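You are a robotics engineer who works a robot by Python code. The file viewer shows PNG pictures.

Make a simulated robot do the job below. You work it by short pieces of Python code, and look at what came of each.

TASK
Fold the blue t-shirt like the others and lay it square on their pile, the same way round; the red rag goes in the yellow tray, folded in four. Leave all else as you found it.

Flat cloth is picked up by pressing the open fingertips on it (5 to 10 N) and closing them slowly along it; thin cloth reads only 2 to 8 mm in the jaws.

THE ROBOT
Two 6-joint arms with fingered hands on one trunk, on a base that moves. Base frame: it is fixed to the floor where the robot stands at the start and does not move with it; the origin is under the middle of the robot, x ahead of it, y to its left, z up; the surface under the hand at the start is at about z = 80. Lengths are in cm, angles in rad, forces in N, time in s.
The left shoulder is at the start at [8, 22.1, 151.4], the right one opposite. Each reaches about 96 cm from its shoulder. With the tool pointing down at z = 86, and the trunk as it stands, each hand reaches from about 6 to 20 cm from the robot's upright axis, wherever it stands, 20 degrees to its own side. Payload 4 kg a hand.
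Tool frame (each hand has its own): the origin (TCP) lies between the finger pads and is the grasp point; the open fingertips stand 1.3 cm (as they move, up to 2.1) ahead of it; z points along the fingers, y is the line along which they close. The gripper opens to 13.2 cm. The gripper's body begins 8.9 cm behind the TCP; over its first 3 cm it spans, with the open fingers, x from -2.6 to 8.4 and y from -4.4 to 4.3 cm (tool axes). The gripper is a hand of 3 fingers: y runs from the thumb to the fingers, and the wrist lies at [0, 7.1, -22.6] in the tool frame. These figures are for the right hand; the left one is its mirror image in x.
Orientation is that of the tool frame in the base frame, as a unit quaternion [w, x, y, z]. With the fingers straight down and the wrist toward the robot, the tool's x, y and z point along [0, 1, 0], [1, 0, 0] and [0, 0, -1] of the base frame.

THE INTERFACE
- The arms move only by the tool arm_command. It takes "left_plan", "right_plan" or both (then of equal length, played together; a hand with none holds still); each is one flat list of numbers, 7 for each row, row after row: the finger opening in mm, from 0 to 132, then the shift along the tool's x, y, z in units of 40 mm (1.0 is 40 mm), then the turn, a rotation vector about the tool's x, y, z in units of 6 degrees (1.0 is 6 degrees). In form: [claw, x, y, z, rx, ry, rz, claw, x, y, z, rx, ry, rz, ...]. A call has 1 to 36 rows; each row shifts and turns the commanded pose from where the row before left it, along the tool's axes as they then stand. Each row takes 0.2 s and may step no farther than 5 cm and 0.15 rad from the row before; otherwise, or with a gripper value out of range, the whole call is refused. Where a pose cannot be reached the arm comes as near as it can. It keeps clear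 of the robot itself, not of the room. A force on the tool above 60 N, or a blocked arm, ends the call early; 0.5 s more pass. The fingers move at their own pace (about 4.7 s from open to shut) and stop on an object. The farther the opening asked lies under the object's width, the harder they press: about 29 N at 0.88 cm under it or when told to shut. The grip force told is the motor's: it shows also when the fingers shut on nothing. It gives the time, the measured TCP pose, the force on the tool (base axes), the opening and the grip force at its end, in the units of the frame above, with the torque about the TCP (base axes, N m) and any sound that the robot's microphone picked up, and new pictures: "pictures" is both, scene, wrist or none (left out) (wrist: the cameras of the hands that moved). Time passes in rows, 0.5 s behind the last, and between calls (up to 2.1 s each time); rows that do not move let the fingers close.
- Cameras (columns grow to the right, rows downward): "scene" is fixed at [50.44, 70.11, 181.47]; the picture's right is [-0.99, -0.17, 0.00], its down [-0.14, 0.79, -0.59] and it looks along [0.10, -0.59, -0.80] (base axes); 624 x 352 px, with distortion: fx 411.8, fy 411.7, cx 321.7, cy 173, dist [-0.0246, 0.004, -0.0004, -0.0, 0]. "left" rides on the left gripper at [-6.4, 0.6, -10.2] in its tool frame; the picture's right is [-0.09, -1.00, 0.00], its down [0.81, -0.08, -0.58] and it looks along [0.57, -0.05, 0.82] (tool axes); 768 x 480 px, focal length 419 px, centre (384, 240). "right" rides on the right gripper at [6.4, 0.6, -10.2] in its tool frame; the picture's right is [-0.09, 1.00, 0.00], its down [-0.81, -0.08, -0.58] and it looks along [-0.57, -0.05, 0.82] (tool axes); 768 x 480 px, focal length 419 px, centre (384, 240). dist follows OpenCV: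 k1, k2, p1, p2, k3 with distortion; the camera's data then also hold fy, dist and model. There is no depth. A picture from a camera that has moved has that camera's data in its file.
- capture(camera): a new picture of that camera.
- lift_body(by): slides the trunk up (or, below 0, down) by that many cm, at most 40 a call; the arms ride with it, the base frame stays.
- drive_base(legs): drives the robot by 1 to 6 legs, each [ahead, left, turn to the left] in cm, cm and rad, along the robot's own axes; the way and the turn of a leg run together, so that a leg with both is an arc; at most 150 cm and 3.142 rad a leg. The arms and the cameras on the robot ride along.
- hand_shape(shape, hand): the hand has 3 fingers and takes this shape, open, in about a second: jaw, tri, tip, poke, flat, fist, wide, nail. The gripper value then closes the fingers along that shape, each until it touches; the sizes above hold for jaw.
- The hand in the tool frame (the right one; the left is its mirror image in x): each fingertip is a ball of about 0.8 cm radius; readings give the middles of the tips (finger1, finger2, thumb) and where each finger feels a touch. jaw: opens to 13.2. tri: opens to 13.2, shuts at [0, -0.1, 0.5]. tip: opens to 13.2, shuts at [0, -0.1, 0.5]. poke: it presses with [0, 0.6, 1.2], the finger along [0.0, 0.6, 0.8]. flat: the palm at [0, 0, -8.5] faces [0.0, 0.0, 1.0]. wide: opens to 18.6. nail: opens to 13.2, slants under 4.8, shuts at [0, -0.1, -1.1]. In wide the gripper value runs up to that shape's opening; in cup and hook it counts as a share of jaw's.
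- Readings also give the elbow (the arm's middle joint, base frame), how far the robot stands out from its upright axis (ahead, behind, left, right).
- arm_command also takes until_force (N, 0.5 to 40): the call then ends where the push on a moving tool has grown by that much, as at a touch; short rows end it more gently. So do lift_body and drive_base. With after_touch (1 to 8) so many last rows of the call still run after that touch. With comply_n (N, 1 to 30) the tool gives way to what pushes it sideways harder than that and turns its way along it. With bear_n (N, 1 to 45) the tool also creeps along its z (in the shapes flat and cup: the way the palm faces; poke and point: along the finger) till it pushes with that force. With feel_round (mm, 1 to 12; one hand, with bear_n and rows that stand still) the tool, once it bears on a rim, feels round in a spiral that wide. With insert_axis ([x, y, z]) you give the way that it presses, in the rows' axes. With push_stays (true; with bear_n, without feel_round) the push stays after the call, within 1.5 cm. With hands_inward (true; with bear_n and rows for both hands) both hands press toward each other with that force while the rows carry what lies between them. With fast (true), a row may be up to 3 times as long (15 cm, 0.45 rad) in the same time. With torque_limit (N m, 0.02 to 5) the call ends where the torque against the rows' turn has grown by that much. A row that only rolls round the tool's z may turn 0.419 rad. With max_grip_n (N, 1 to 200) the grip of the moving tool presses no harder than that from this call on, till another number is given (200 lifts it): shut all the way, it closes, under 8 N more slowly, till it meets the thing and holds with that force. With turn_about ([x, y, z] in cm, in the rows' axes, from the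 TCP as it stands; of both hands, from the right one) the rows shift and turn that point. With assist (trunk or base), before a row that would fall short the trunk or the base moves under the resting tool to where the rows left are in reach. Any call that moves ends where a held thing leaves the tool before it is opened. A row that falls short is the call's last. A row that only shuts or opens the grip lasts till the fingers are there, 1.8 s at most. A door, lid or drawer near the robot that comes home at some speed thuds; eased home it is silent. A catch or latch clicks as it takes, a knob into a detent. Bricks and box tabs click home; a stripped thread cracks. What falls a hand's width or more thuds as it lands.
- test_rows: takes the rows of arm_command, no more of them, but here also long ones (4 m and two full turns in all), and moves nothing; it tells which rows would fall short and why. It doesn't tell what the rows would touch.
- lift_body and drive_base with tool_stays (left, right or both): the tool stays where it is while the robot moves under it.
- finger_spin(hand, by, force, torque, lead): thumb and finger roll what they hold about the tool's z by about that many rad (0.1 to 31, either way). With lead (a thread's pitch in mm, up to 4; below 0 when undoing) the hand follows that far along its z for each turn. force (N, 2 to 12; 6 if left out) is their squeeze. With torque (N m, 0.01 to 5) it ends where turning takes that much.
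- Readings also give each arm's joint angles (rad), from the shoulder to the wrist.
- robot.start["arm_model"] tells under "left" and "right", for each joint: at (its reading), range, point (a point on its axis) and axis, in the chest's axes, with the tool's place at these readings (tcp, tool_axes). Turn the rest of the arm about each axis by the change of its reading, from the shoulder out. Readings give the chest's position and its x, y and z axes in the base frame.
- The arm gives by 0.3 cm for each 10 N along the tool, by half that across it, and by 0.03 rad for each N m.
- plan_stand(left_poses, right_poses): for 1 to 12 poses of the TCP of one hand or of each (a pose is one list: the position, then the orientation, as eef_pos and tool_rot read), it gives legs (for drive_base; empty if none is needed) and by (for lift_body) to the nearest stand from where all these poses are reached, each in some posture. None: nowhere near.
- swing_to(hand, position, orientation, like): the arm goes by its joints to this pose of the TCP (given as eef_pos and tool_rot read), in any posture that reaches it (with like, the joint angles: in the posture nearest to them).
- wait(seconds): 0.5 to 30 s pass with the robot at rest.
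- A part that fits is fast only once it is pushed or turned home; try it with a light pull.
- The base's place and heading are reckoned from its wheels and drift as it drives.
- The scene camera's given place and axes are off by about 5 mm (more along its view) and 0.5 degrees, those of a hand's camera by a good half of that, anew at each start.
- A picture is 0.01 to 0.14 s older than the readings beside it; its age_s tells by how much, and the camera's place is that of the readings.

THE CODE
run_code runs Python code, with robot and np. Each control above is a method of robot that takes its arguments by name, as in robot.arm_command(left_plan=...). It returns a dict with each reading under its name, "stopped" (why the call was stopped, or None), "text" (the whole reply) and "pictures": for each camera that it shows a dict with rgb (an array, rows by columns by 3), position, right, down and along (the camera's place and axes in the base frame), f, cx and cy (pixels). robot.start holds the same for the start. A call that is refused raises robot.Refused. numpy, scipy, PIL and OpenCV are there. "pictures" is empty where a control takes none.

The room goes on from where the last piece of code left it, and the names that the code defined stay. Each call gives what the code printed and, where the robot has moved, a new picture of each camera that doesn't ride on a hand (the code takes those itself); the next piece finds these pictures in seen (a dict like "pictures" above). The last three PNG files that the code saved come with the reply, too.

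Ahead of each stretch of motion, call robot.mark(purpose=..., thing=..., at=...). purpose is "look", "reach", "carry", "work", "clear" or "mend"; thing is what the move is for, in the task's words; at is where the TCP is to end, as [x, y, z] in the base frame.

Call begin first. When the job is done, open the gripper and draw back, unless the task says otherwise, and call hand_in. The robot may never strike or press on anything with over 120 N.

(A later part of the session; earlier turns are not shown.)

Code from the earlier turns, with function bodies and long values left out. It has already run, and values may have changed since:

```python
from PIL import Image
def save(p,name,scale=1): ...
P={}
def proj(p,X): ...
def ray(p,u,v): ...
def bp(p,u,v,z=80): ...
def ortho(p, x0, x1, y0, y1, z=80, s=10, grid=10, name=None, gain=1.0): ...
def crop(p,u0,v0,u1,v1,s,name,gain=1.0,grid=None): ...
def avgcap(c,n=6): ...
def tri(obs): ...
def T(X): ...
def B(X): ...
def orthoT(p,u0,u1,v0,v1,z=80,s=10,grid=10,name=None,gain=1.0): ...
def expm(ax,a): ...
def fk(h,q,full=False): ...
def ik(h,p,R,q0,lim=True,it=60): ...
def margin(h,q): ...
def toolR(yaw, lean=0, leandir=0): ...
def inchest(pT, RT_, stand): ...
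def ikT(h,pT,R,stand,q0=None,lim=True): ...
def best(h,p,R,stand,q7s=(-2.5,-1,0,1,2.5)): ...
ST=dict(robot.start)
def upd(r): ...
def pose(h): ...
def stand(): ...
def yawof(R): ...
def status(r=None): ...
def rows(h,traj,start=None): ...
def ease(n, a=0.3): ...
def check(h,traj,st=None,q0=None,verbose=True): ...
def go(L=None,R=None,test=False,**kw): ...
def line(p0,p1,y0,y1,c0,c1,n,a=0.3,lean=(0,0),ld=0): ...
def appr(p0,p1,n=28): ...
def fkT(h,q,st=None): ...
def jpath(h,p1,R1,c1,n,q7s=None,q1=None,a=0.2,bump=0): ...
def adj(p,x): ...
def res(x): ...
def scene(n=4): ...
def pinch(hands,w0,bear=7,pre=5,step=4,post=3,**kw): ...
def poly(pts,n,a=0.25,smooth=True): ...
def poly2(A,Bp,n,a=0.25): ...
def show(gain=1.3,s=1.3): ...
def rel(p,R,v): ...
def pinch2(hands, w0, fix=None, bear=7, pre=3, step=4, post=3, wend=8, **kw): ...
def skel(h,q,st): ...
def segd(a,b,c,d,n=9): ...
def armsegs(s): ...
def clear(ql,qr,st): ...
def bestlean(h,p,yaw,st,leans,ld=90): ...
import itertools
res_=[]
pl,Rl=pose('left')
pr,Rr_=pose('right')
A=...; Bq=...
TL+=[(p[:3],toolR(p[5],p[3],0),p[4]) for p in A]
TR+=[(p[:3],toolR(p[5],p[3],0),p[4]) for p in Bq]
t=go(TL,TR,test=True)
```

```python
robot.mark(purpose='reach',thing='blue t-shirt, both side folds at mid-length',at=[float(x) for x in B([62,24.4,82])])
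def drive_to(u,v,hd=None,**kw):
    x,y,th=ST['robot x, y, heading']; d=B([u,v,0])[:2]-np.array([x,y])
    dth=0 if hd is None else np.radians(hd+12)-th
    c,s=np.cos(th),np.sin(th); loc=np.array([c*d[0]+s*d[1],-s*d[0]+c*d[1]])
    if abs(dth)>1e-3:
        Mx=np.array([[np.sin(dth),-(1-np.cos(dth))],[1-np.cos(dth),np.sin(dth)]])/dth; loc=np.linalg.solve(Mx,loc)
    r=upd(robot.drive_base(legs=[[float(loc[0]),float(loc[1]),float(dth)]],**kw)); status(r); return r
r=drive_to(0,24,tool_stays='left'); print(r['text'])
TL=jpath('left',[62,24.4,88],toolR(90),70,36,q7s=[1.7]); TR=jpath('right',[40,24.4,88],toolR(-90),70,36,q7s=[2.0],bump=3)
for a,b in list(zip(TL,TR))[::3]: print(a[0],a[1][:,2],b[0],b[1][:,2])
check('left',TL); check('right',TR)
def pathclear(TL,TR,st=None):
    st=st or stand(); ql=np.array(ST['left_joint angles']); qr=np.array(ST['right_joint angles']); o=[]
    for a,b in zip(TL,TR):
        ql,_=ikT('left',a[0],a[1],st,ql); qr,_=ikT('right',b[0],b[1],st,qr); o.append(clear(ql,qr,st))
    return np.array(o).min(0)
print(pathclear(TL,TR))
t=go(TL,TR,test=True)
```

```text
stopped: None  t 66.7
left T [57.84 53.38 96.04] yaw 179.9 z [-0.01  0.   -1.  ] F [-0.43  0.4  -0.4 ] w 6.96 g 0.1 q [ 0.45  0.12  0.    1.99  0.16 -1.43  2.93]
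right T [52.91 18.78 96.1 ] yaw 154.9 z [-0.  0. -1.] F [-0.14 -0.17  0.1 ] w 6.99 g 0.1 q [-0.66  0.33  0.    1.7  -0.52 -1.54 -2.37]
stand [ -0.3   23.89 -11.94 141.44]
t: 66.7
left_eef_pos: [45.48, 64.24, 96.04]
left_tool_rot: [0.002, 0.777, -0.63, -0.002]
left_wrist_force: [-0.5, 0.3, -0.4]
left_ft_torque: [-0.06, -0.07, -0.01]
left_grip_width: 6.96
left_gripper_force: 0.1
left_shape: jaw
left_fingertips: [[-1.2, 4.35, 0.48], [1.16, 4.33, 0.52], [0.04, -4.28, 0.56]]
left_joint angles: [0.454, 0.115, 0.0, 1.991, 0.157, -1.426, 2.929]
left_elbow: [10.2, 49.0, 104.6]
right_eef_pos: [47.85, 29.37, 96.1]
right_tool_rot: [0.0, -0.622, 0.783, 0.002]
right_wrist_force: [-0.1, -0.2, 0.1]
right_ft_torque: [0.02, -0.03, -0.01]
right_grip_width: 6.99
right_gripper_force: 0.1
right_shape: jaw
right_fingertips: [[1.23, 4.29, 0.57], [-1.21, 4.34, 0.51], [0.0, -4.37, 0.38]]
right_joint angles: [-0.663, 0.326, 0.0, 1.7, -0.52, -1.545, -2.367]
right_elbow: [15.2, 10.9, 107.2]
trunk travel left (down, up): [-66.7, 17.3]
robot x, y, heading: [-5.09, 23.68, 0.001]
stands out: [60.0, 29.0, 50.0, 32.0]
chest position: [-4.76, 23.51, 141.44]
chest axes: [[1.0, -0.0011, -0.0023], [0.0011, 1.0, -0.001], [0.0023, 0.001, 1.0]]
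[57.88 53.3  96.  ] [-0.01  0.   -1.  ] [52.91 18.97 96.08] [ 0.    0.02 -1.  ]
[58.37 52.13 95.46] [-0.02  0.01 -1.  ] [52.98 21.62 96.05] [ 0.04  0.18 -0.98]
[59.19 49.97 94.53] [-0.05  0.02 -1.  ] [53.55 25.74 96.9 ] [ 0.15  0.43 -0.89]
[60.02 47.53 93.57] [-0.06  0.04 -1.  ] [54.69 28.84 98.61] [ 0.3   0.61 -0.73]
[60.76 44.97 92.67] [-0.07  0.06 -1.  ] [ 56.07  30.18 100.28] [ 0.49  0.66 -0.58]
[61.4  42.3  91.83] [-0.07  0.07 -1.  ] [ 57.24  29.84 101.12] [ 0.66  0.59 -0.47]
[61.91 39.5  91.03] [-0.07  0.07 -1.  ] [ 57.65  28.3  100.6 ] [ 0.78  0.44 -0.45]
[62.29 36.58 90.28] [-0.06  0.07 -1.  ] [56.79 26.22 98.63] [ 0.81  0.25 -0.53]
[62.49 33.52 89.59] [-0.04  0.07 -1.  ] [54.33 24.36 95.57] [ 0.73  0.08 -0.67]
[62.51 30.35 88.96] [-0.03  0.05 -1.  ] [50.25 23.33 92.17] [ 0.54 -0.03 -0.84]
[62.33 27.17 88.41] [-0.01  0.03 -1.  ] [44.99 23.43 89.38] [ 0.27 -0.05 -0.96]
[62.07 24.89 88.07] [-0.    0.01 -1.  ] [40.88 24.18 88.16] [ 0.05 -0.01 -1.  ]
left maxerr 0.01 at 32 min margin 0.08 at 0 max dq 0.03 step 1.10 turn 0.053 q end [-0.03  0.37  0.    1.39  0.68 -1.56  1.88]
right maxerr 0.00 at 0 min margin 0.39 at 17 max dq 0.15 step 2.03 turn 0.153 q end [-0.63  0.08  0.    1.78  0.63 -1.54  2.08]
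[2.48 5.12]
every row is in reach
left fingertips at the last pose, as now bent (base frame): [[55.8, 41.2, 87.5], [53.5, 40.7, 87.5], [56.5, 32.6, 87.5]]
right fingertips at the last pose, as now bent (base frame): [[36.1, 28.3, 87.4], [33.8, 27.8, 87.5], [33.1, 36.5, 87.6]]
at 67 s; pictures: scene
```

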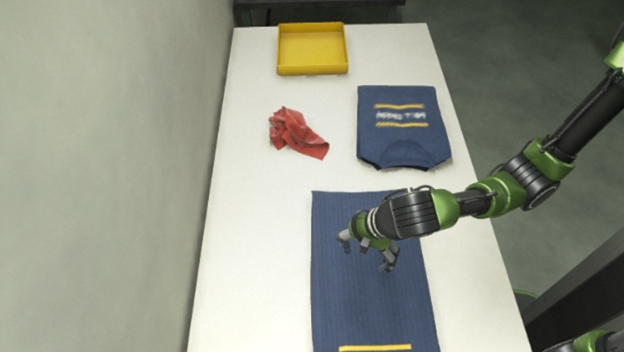

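```python
pr,_=pose('right')
TR0=jpath('right',[40,24.4,88],toolR(-90),70,36,q7s=[2.0],a=0.14)
pp=poly([pr,[47,19,97],[44,20,95],[40,24.4,88]],36,0.2)
TR=[(pp[i],TR0[i][1],70) for i in range(36)]
TL=jpath('left',[62,24.4,88],toolR(90),70,36,q7s=[1.7],a=0.3)
check('left',TL); check('right',TR); print(pathclear(TL,TR))
t=go(TL,TR,test=True)
print(min((a[0]+a[1]@np.array([0,s*5.2,1.3]))[2] for a in TR for s in(1,-1)), min(np.linalg.norm(a[0]-b[0]) for a,b in zip(TL,TR)))
```

```text
left maxerr 0.01 at 6 min margin 0.08 at 0 max dq 0.04 step 1.17 turn 0.057 q end [-0.03  0.37  0.    1.39  0.68 -1.56  1.88]
right maxerr 0.00 at 0 min margin 0.42 at 7 max dq 0.16 step 0.68 turn 0.146 q end [-0.63  0.08  0.    1.78  0.63 -1.54  2.08]
[5.15 4.4 ]
every row is in reach
left fingertips at the last pose, as now bent (base frame): [[55.9, 41.2, 87.5], [53.5, 40.7, 87.5], [56.5, 32.6, 87.5]]
right fingertips at the last pose, as now bent (base frame): [[36.1, 28.3, 87.4], [33.7, 27.8, 87.5], [33.1, 36.5, 87.6]]
86.7 21.999999999999993
at 67 s; pictures: scene
```

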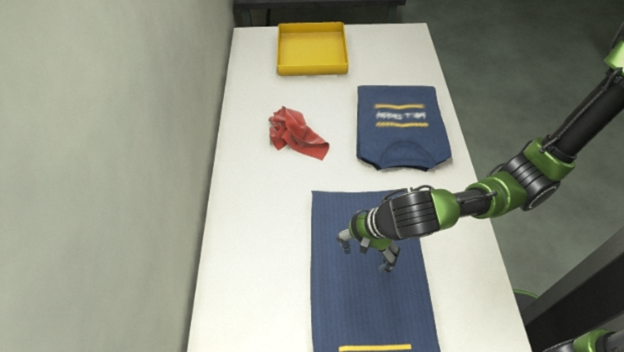

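```python
PILE0=scene(8)
r=go(TL,TR,pictures='wrist'); show()
a=orthoT(P['left'],25,80,0,50,z=81,s=12,grid=5,gain=1.3); b=orthoT(P['right'],25,80,0,50,z=81,s=12,grid=5,gain=1.3)
Image.fromarray(np.hstack([a,b])).save('o1.png')
```

```text
stopped: None  t 74.7
left T [62.06 24.36 88.01] yaw 90.0 z [ 0.01 -0.   -1.  ] F [-0.25  0.77 -0.3 ] w 6.96 g 0.0 q [-0.04  0.36  0.    1.42  0.67 -1.56  1.88]
right T [39.92 24.41 88.03] yaw -90.2 z [ 0.  0. -1.] F [ 0.45 -0.3   0.2 ] w 6.99 g 0.0 q [-0.64  0.07  0.    1.8   0.62 -1.53  2.09]
stand [ -0.32  23.82 -11.94 141.44]
at 75 s; pictures: scene, left.png, right.png, o1.png
```

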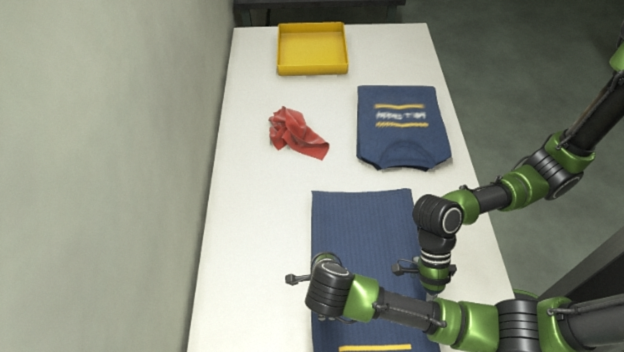

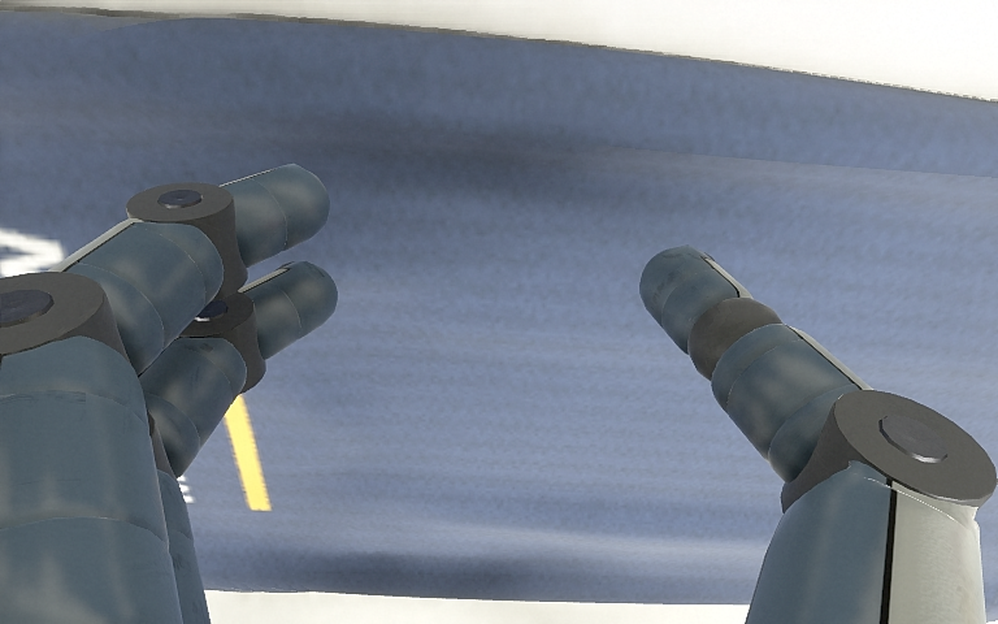

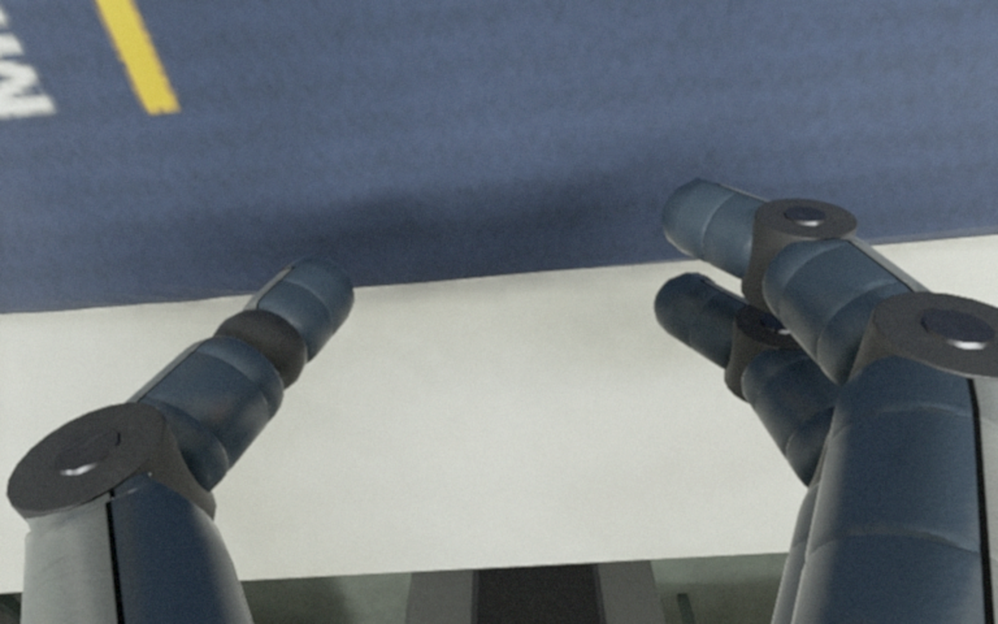

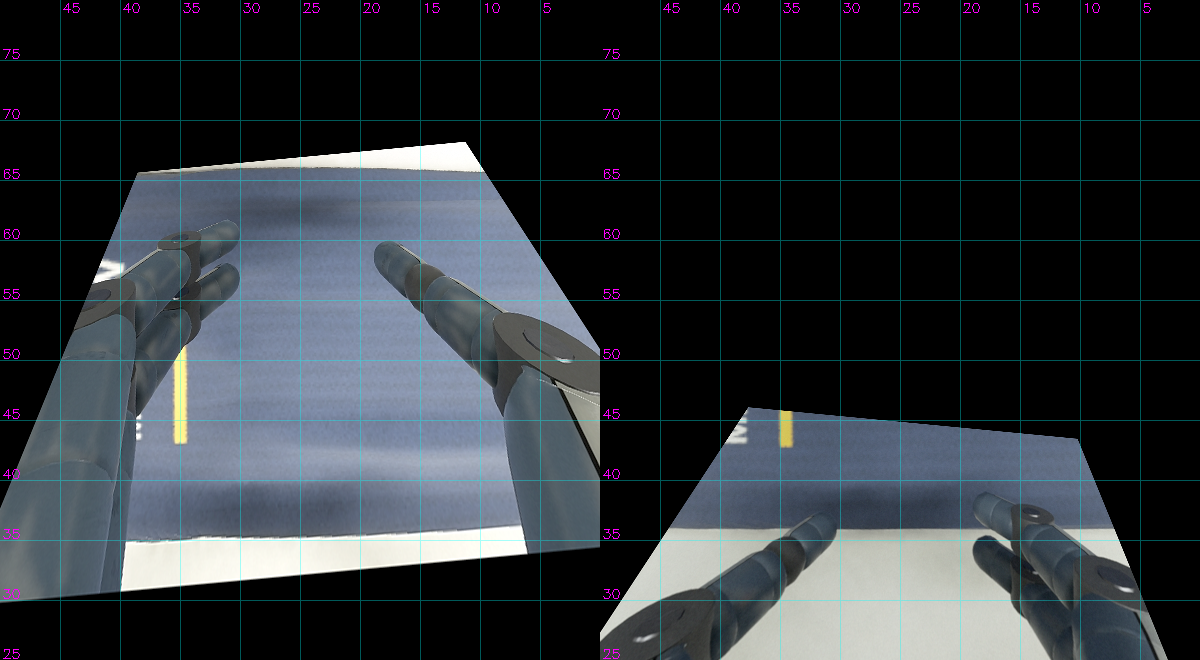

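```python
pl,_=pose('left'); pr,_=pose('right')
TL=line(pl,[62.3,24.4,82.3],90,90,70,70,6); TR=line(pr,[39.8,24.4,82.3],-90,-90,70,70,6)
r=go(TL,TR)
r=pinch2(['left','right'],70,bear=8,pre=4)
print(ST['left_fingertips'],ST['right_fingertips'])
show()
SC=scene(); orthoT(SC,25,80,-20,45,z=81,s=11,name='o1.png',grid=5,gain=1.3);
```

```text
stopped: None  t 76.8
left T [62.24 24.52 82.33] yaw 90.0 z [-0.01  0.   -1.  ] F [-0.47  0.2  -0.1 ] w 6.96 g 0.1 q [-0.03  0.37  0.    1.24  0.68 -1.44  1.78]
right T [39.82 24.37 82.3 ] yaw -89.8 z [-0. -0. -1.] F [ 0.06 -0.22  0.  ] w 6.99 g 0.2 q [-0.64  0.05  0.    1.65  0.63 -1.41  1.99]
stand [ -0.32  23.82 -11.94 141.44]
stopped: None  t 86.0
left T [62.31 24.44 81.49] yaw 90.0 z [-0.  0. -1.] F [-0.4   1.01  7.7 ] w 1.55 g 28.8 q [-0.03  0.37  0.    1.2   0.68 -1.42  1.76]
right T [39.91 24.49 81.57] yaw -89.8 z [ 0. -0. -1.] F [ 0.15 -0.24  7.8 ] w 1.52 g 28.5 q [-0.64  0.06  0.    1.62  0.63 -1.39  1.97]
stand [ -0.49  23.83 -11.94 141.45]
[[-1.26, 1.09, 0.27], [1.19, 0.99, 0.36], [0.01, -1.1, 0.14]] [[1.23, 1.11, 0.29], [-1.2, 1.29, 0.25], [-0.1, -1.16, 0.15]]
at 87 s; pictures: scene, left.png, right.png, o1.png
```

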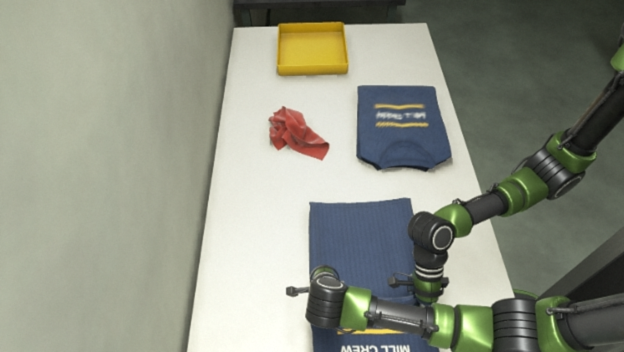

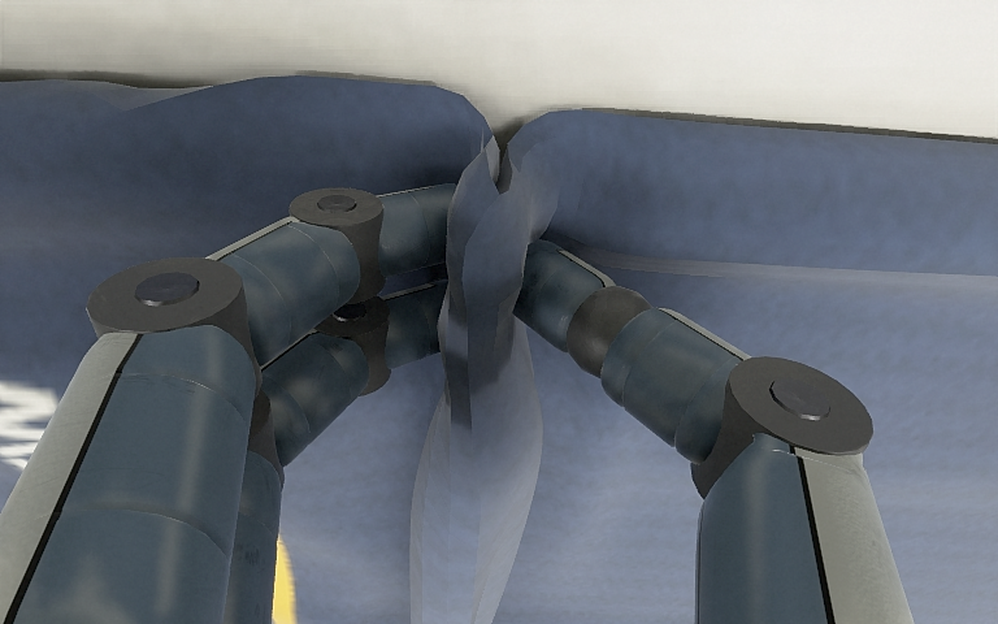

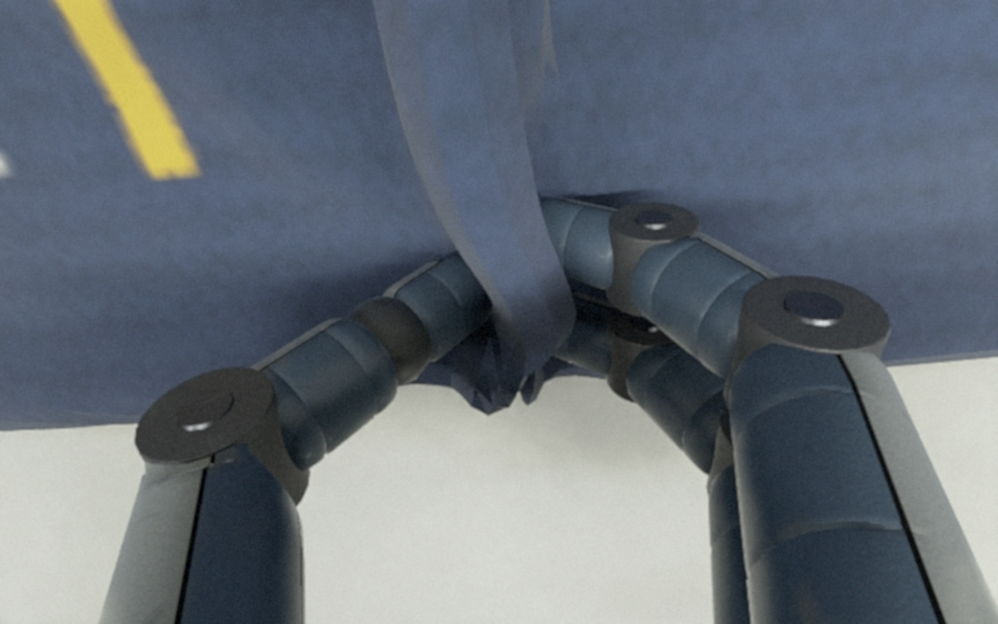

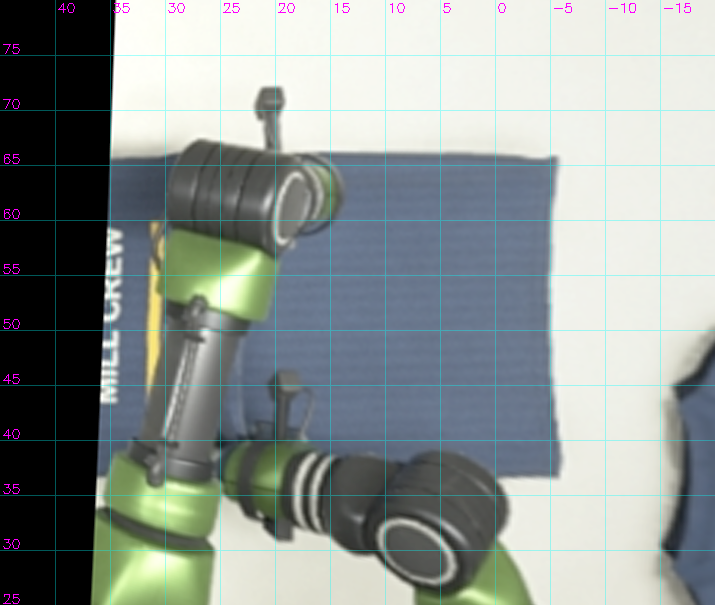

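```python
robot.mark(purpose='carry',thing='blue t-shirt, folded in half, to the pile',at=[float(x) for x in B([45.4,-50.5,85])])
r=upd(robot.lift_body(by=10)); status(r)
for h in['left','right']: P[h]=avgcap(h,2)
show(1.5)
SC=scene(); crop(SC,250,150,560,352,4,'c1.png',1.4)
```

```text
stopped: None  t 88.8
left T [62.26 24.43 91.03] yaw 90.0 z [-0.01  0.   -1.  ] F [-0.63 -0.07 -1.  ] w 1.55 g 29.0 q [-0.03  0.37  0.    1.19  0.68 -1.41  1.76]
right T [39.93 24.45 91.15] yaw -89.8 z [-0. -0. -1.] F [ 0.71 -0.05 -0.5 ] w 1.48 g 28.9 q [-0.64  0.06  0.    1.62  0.63 -1.38  1.97]
stand [ -0.24  23.81 -11.94 151.41]
at 89 s; pictures: scene, left.png, right.png, c1.png
```

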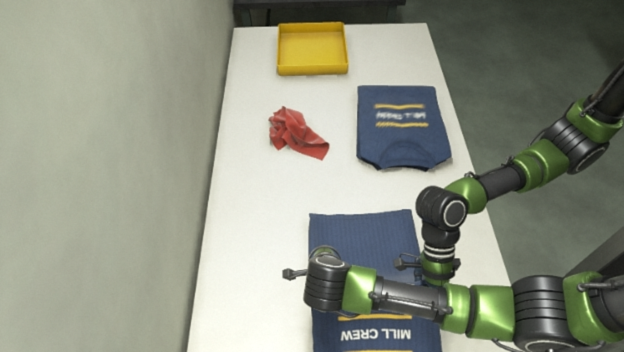

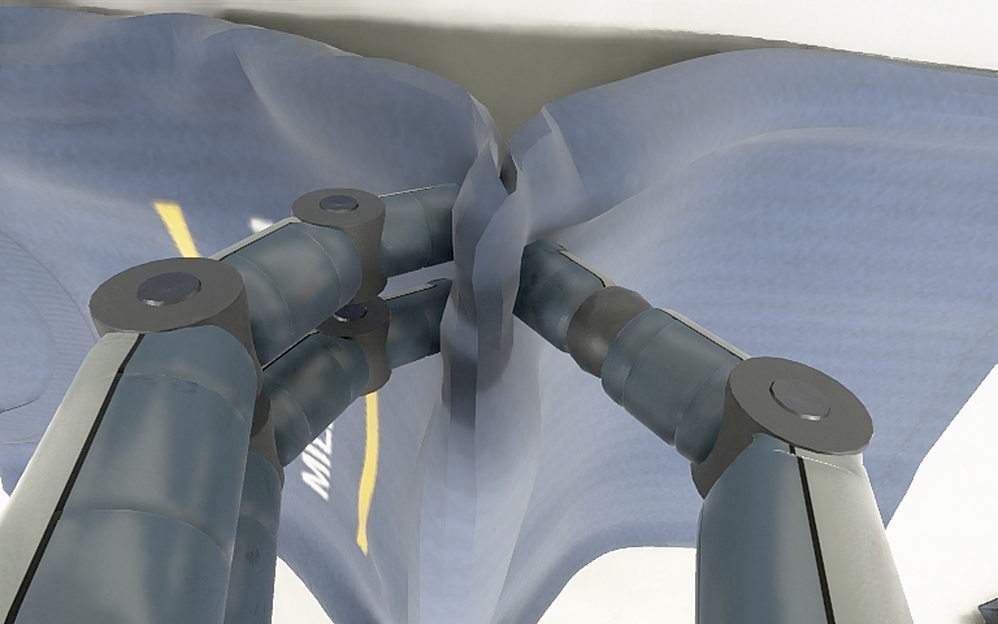

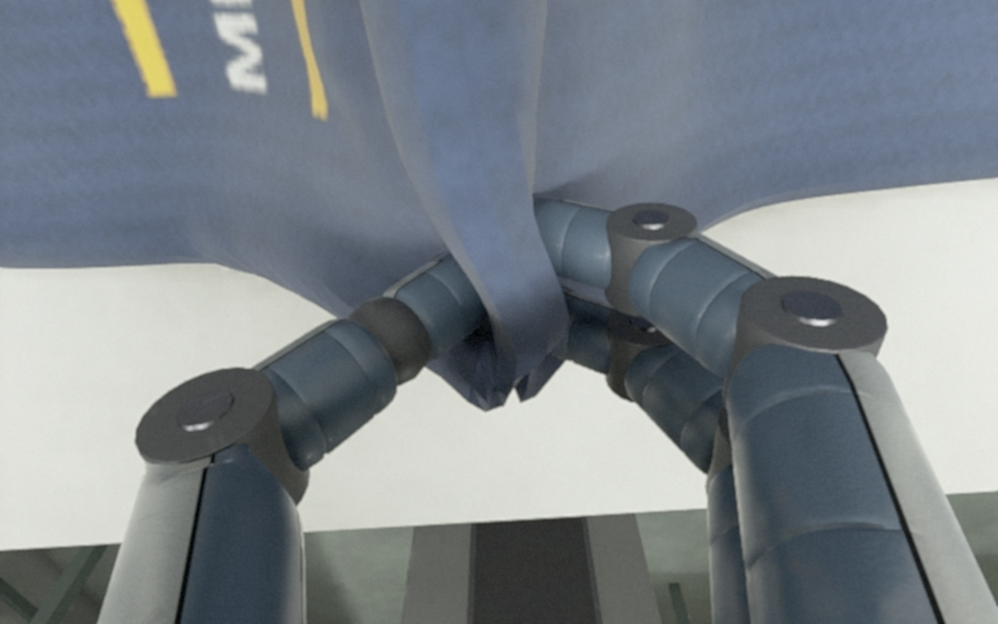

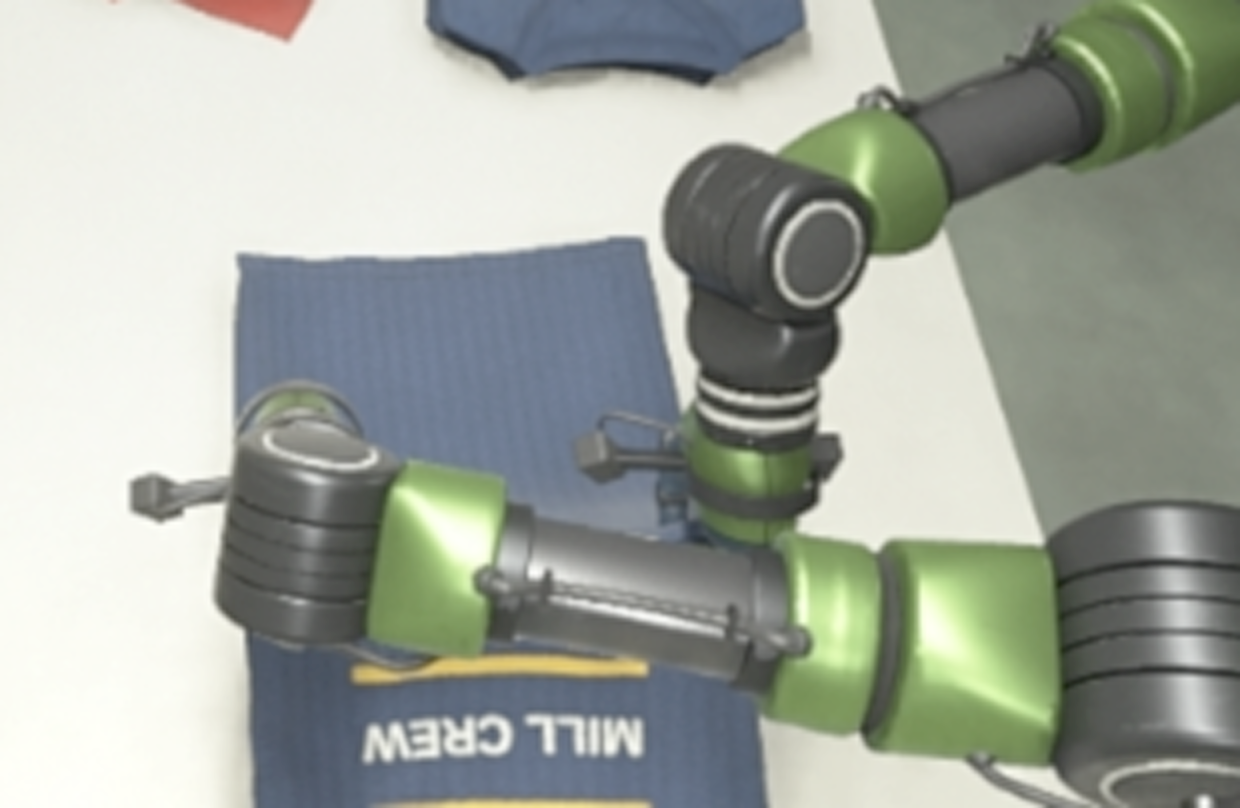

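```python
def ridge(c,ang,half,ll,lr):
    d=np.array([np.cos(np.radians(ang)),np.sin(np.radians(ang)),0]); c=np.array(c,float)
    return (c+half*d,toolR(90+ang,ll,90+ang),0),(c-half*d,toolR(-90+ang,lr,90+ang),0)
def ridgepath(way,n,a=0.2):
    W=poly(way,n,a); o=[ridge(w[:3],w[3],w[4],w[5],w[6]) for w in W]
    return [x[0] for x in o],[x[1] for x in o]
pl,_=pose('left'); pr,_=pose('right'); c0=(pl+pr)/2
st=stand(); lay=(-7,-23.5)
off=np.array([st[0]-lay[0],st[1]-lay[1],0])
LAY=[[36.4,-16.0,119,-3.5,11.3,30,-25],[36.3,-18.0,115.5,-3.5,11.3,29,-24],[35.3,-33,101,-3.5,11.3,18,-18],[34.5,-46,88,-3.5,11.3,7,-13],[34.3,-49,85.3,-3.5,11.3,4,-12]]
top=list(np.array(LAY[0][:3])+off)+LAY[0][3:]
up=[[*c0,0,11.2,0,0],[c0[0],c0[1],101,0,11.3,8,-7],[c0[0]-1.5,c0[1]+1,112,-1,11.3,20,-17],top]
UL,UR=ridgepath(up,24)
ql,_,_=check('left',UL); qr,_,_=check('right',UR); print(pathclear(UL,UR))
LL,LR=ridgepath([list(np.array(w[:3])+off)+w[3:] for w in LAY],12)
check('left',UL+LL); check('right',UR+LR); print(pathclear(UL+LL,UR+LR))
t=go(UL+LL,UR+LR,test=True)
```

```text
left maxerr 0.01 at 1 min margin 0.10 at 23 max dq 0.05 step 1.67 turn 0.031 q end [ 0.31  0.29  0.    1.95  1.39 -1.91  2.18]
right maxerr 0.01 at 1 min margin 0.23 at 23 max dq 0.04 step 1.75 turn 0.026 q end [-0.72  0.05  0.    2.34  0.87 -1.54  2.53]
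[4.12 4.66]
left maxerr 0.01 at 1 min margin 0.10 at 23 max dq 0.26 step 4.67 turn 0.051 q end [-0.54  0.61  0.    0.6   0.81 -0.84  1.81]
right maxerr 0.01 at 1 min margin 0.20 at 35 max dq 0.13 step 4.67 turn 0.026 q end [ 0.26 -0.22  0.    1.66  0.84 -1.81  1.21]
[4.12 3.7 ]
every row is in reach
left fingertips at the last pose, as now bent (base frame): [[52.7, 9.8, 85.0], [50.3, 9.3, 85.0], [51.8, 7.5, 85.3]]
right fingertips at the last pose, as now bent (base frame): [[30.6, 4.4, 84.7], [28.2, 3.9, 84.7], [29.1, 6.3, 85.3]]
at 89 s; pictures: scene
```

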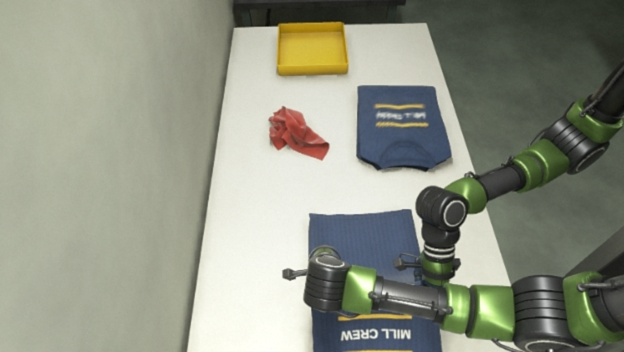

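```python
r=go(UL,UR,pictures='wrist'); show(1.5)
SC=scene(); crop(SC,250,60,624,352,3,'c1.png',1.4)
```

```text
stopped: None  t 94.8
left T [ 54.37  30.67 119.04] yaw 86.5 z [-0.03 -0.5  -0.87] F [-1.33 -0.95 -0.1 ] w 1.52 g 28.6 q [ 0.31  0.28  0.    1.97  1.39 -1.91  2.2 ]
right T [ 31.82  31.98 119.  ] yaw -93.3 z [ 0.03  0.42 -0.91] F [ 1.19  0.77 -0.6 ] w 1.44 g 29.2 q [-0.72  0.04  0.    2.35  0.87 -1.54  2.52]
stand [ -0.32  23.88 -11.94 151.41]
at 95 s; pictures: scene, left.png, right.png, c1.png
```

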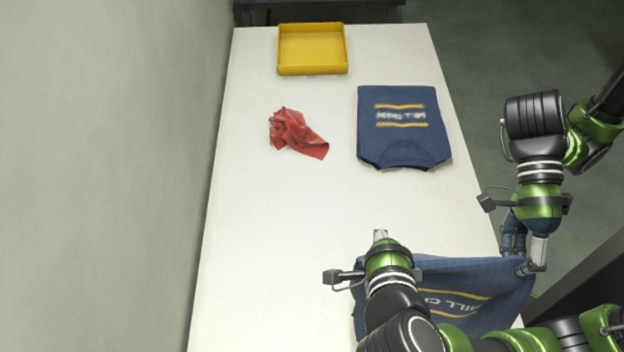

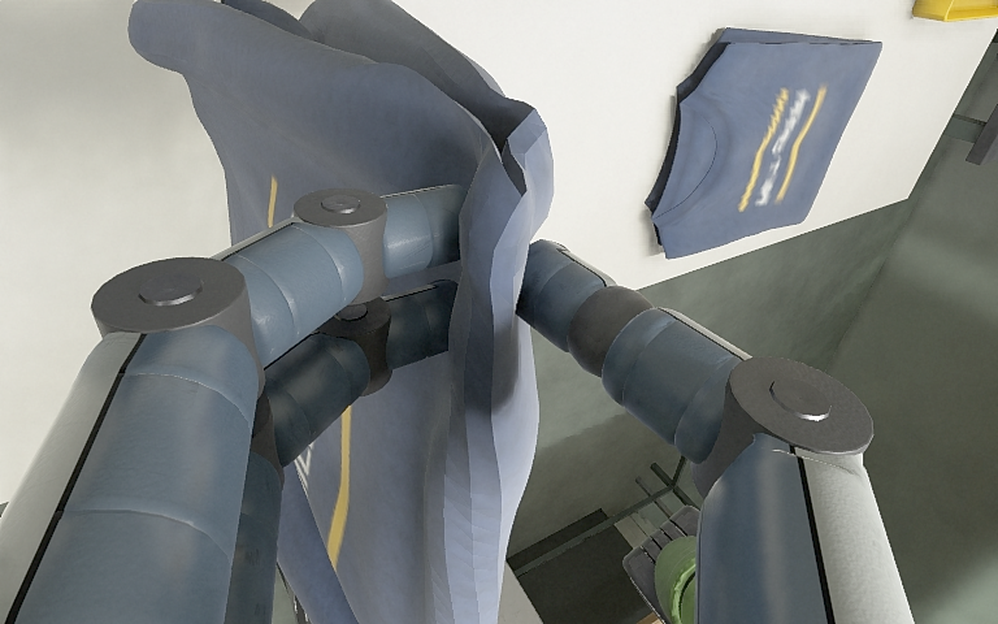

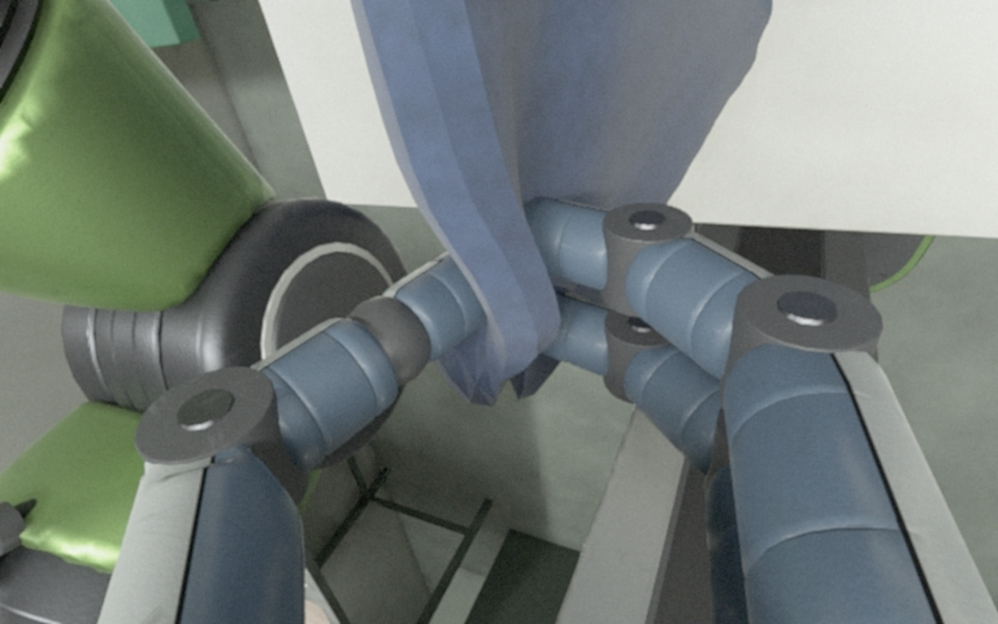

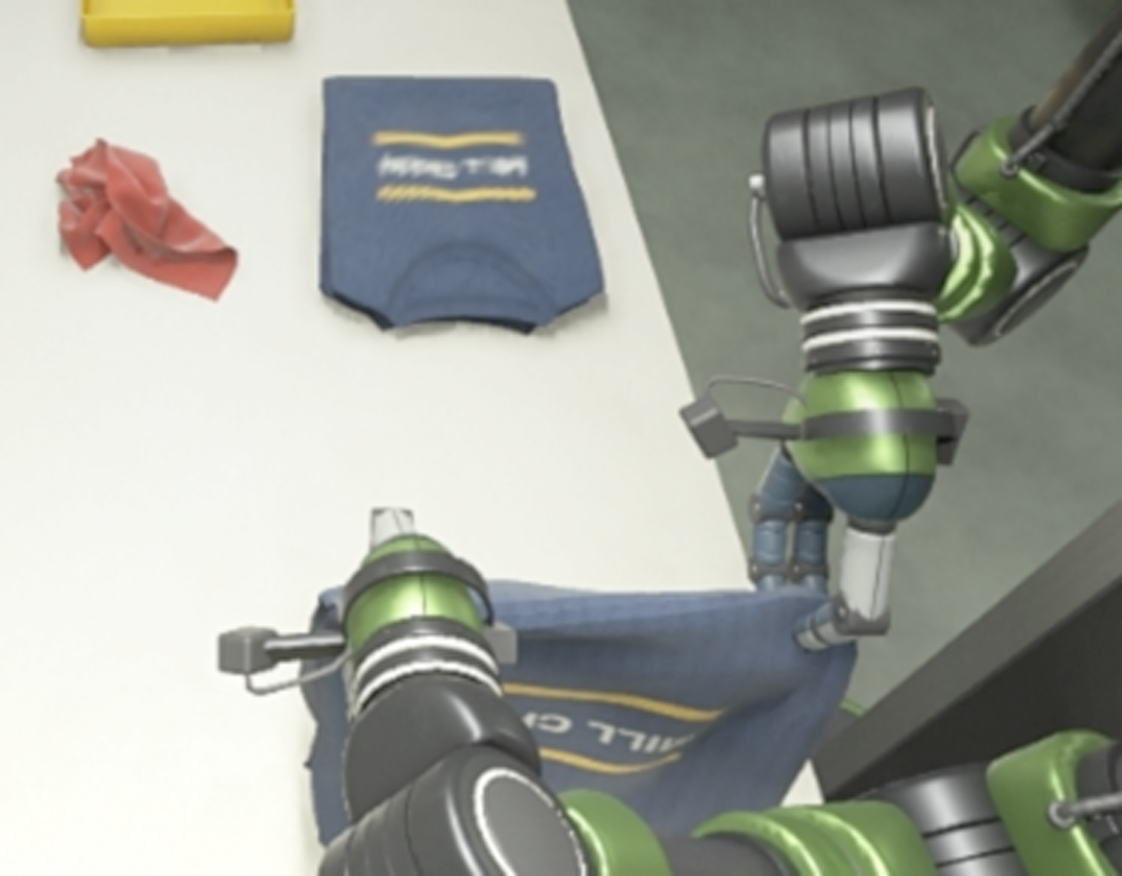

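```python
x,y,th=ST['robot x, y, heading']; cur=T([x,y,0]); st=stand()
r=drive_to(cur[0]+lay[0]-st[0],cur[1]+lay[1]-st[1])
r=upd(robot.wait(seconds=1.0))
for h in['left','right']: P[h]=avgcap(h,2)
show(1.5)
SC=scene(); crop(SC,300,0,560,200,5,'c1.png',1.4,10)
for h in['left','right']:
    p,R=pose(h); print(h,[proj(SC,B(p+R@np.array(t))) for t in ST[h+'_fingertips']])
```

```text
stopped: None  t 97.8
left T [ 47.45 -17.49 119.13] yaw 86.1 z [-0.04 -0.5  -0.87] F [-1.35 -1.04 -0.3 ] w 1.52 g 28.9 q [ 0.31  0.28  0.    1.97  1.39 -1.91  2.2 ]
right T [ 24.85 -16.06 119.06] yaw -93.7 z [ 0.03  0.43 -0.9 ] F [ 0.62  0.99 -0.7 ] w 1.44 g 28.9 q [-0.72  0.04  0.    2.35  0.87 -1.54  2.52]
stand [ -7.29 -24.09 -12.34 151.41]
left [array([376.44,  73.42]), array([386.88,  73.51]), array([381.76,  64.49])]
right [array([473.38,  70.81]), array([483.87,  70.91]), array([481.6 ,  72.09])]
at 100 s; pictures: scene, left.png, right.png, c1.png
```

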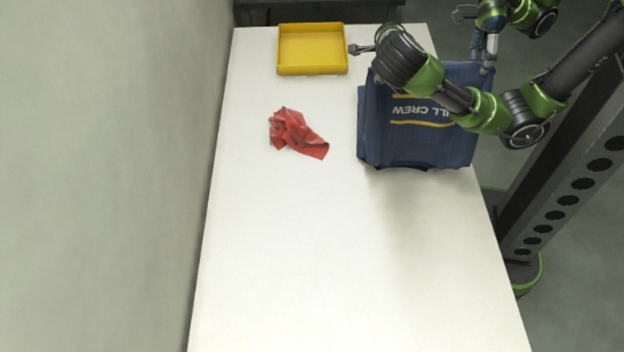

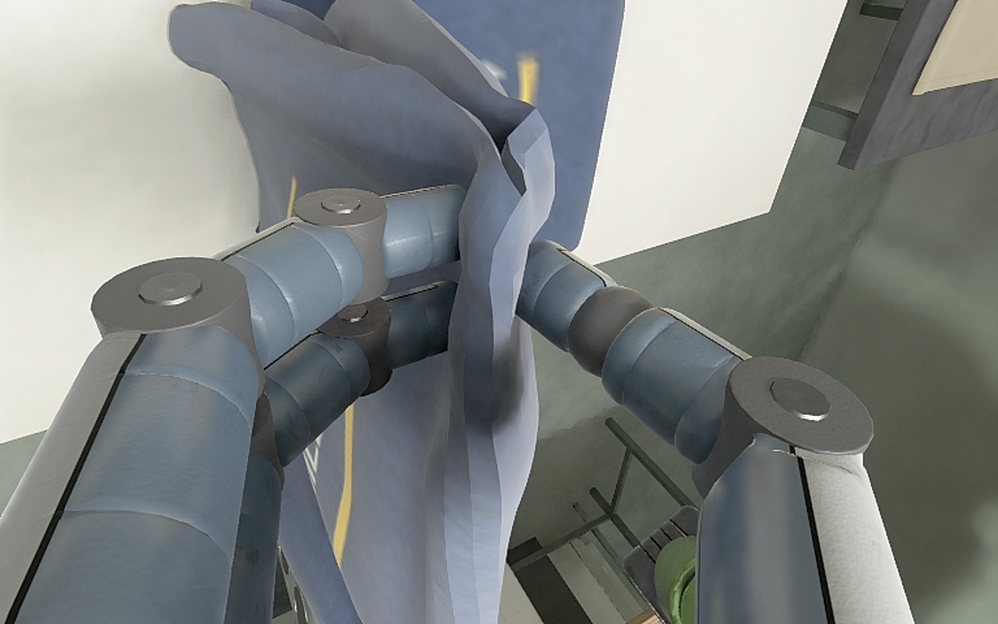

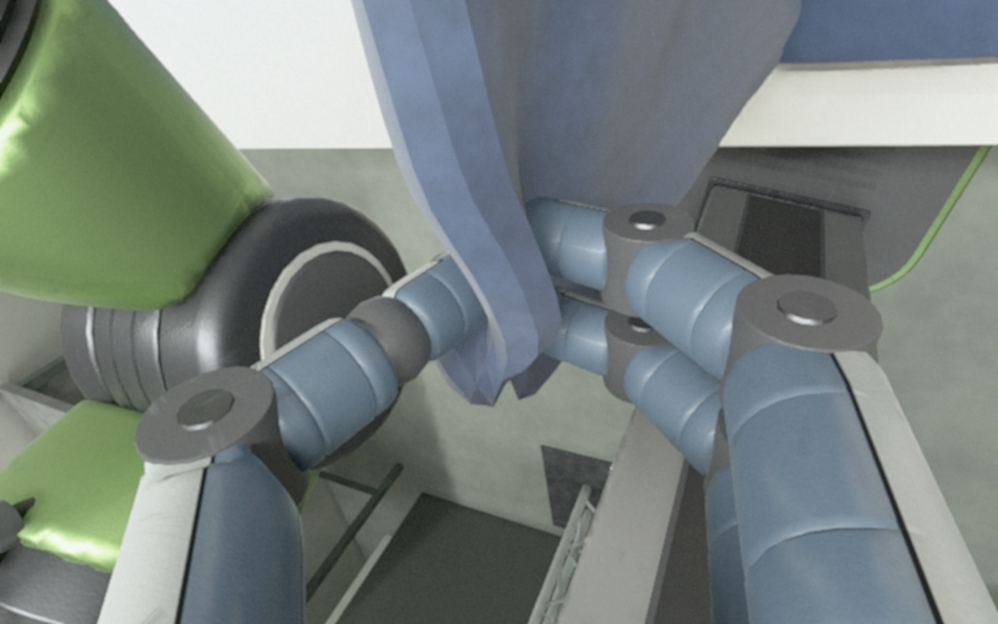

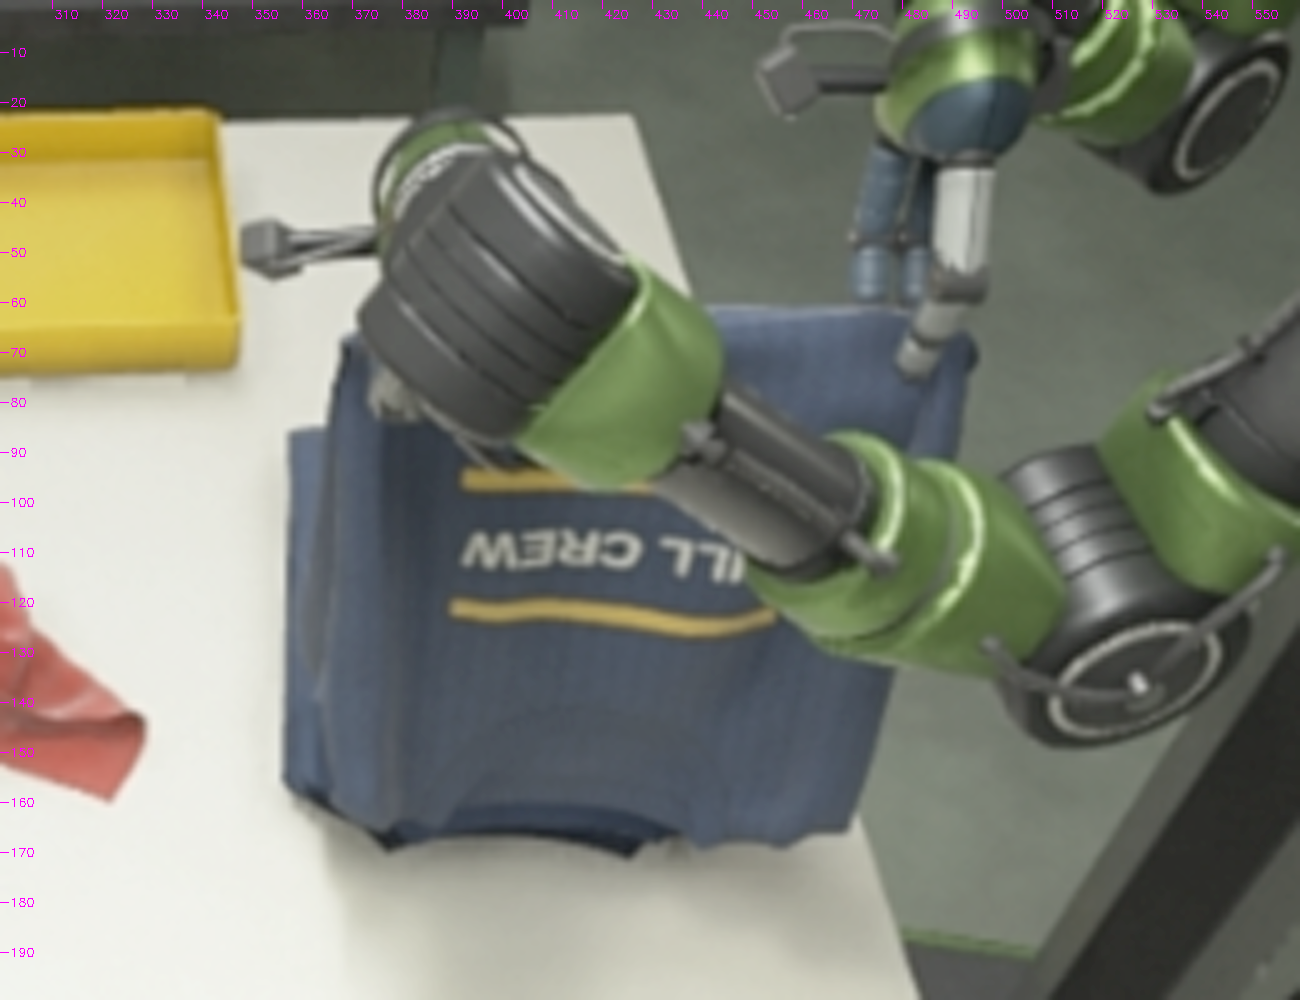

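```python
for z in [84.5,86,88]:
    print(z,[T(bp(SC,u,v,z))[:2] for u,v in [(365,159),(385,165),(412,160.5),(440,168),(469,165.5)]])
# print bar ends: 18 cm above the collar peaks
for z in [101,103,105]: print(z,[T(bp(SC,u,v,z))[:2] for u,v in [(390,121.5),(454,122.5)]])
for z in [110,112,114]: print(z,[T(bp(SC,u,v,z))[:2] for u,v in [(392,95.5)]])
print('tri bar end',tri([(SC,390,121.5),(P['left'],294/1.3,178/1.3)]))
X,_=tri([(SC,390,121.5),(P['left'],294/1.3,178/1.3)]); print(T(X))
print([T(bp(P['left'],u/1.3,v/1.3,z)) for u,v,z in [(578,248,82),(770,211,80)]])
crop(SC,345,130,485,185,10,'c1.png',2.0,10)
```

```text
84.5 [array([ 48.7 , -17.77]), array([ 43.02, -15.28]), array([ 34.78, -16.62]), array([ 27.01, -13.5 ]), array([ 18.25, -14.05])]
86 [array([ 48.93, -16.61]), array([ 43.34, -14.16]), array([ 35.23, -15.47]), array([ 27.58, -12.4 ]), array([ 18.96, -12.95])]
88 [array([ 49.24, -15.06]), array([ 43.77, -12.66]), array([ 35.82, -13.95]), array([ 28.34, -10.94]), array([ 19.89, -11.47])]
101 [array([ 43.37, -17.31]), array([ 26.44, -16.24])]
103 [array([ 43.88, -15.45]), array([ 27.36, -14.41])]
105 [array([ 44.39, -13.6 ]), array([ 28.29, -12.58])]
110 [array([ 43.96, -17.7 ])]
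112 [array([ 44.52, -15.6 ])]
114 [array([ 45.07, -13.5 ])]
tri bar end (array([ 46.17,  -6.3 , 102.62]), [np.float64(0.07322289439583063), np.float64(0.07322289439581844)])
[ 43.85 -15.77 102.62]
[array([ 20.12, -50.77,  82.  ]), array([ 15.17, -92.16,  80.  ])]
at 100 s; pictures: c1.png
```

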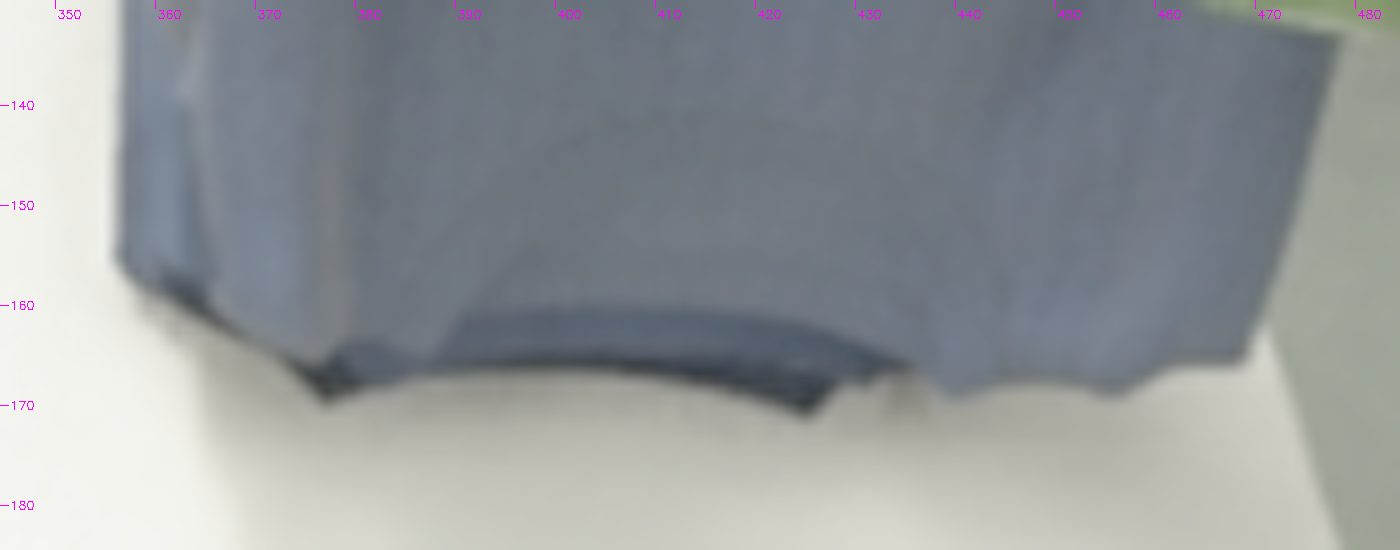

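```python
pl,_=pose('left'); pr,_=pose('right'); c0=(pl+pr)/2
way=[[*c0,-3.7,11.32,30,-25],[37.4,-18.2,117.1,-3.7,11.3,29,-24],[37.2,-22,113.7,-3.7,11.3,27,-23],[36.0,-34,101.6,-3.5,11.3,18,-18],[34.8,-45.3,89.6,-3.5,11.3,7,-13],[34.5,-48.8,85.8,-3.5,11.3,3,-12]]
LL,LR=ridgepath(way,34,0.22)
check('left',LL); check('right',LR); print(pathclear(LL,LR))
t=go(LL,LR,test=True)
if 'every row' in t['text']:
    r=go(LL,LR,pictures='wrist'); show(1.5)
    SC=scene(); crop(SC,320,30,520,200,6,'c1.png',1.6,10)
```

```text
left maxerr 0.01 at 33 min margin 0.10 at 0 max dq 0.09 step 1.64 turn 0.020 q end [-0.53  0.6   0.    0.63  0.77 -0.87  1.85]
right maxerr 0.01 at 2 min margin 0.20 at 33 max dq 0.05 step 1.64 turn 0.009 q end [ 0.24 -0.21  0.    1.67  0.84 -1.8   1.23]
[4.25 3.85]
every row is in reach
left fingertips at the last pose, as now bent (base frame): [[56.1, -37.7, 85.4], [53.7, -38.1, 85.5], [55.2, -40.0, 85.7]]
right fingertips at the last pose, as now bent (base frame): [[34.1, -43.0, 85.3], [31.7, -43.4, 85.3], [32.6, -41.2, 85.9]]
stopped: None  t 108.4
left T [ 45.74 -49.52  86.05] yaw 86.3 z [ 0.   -0.05 -1.  ] F [-0.81  2.42  6.5 ] w 1.48 g 28.9 q [-0.53  0.58  0.    0.68  0.75 -0.89  1.88]
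right T [ 23.18 -48.13  86.04] yaw -93.3 z [ 0.01  0.21 -0.98] F [1.22 3.32 6.4 ] w 1.44 g 29.0 q [ 0.24 -0.21  0.    1.68  0.85 -1.82  1.23]
stand [ -7.3  -23.63 -12.34 151.43]
at 110 s; pictures: scene, left.png, right.png, c1.png
```

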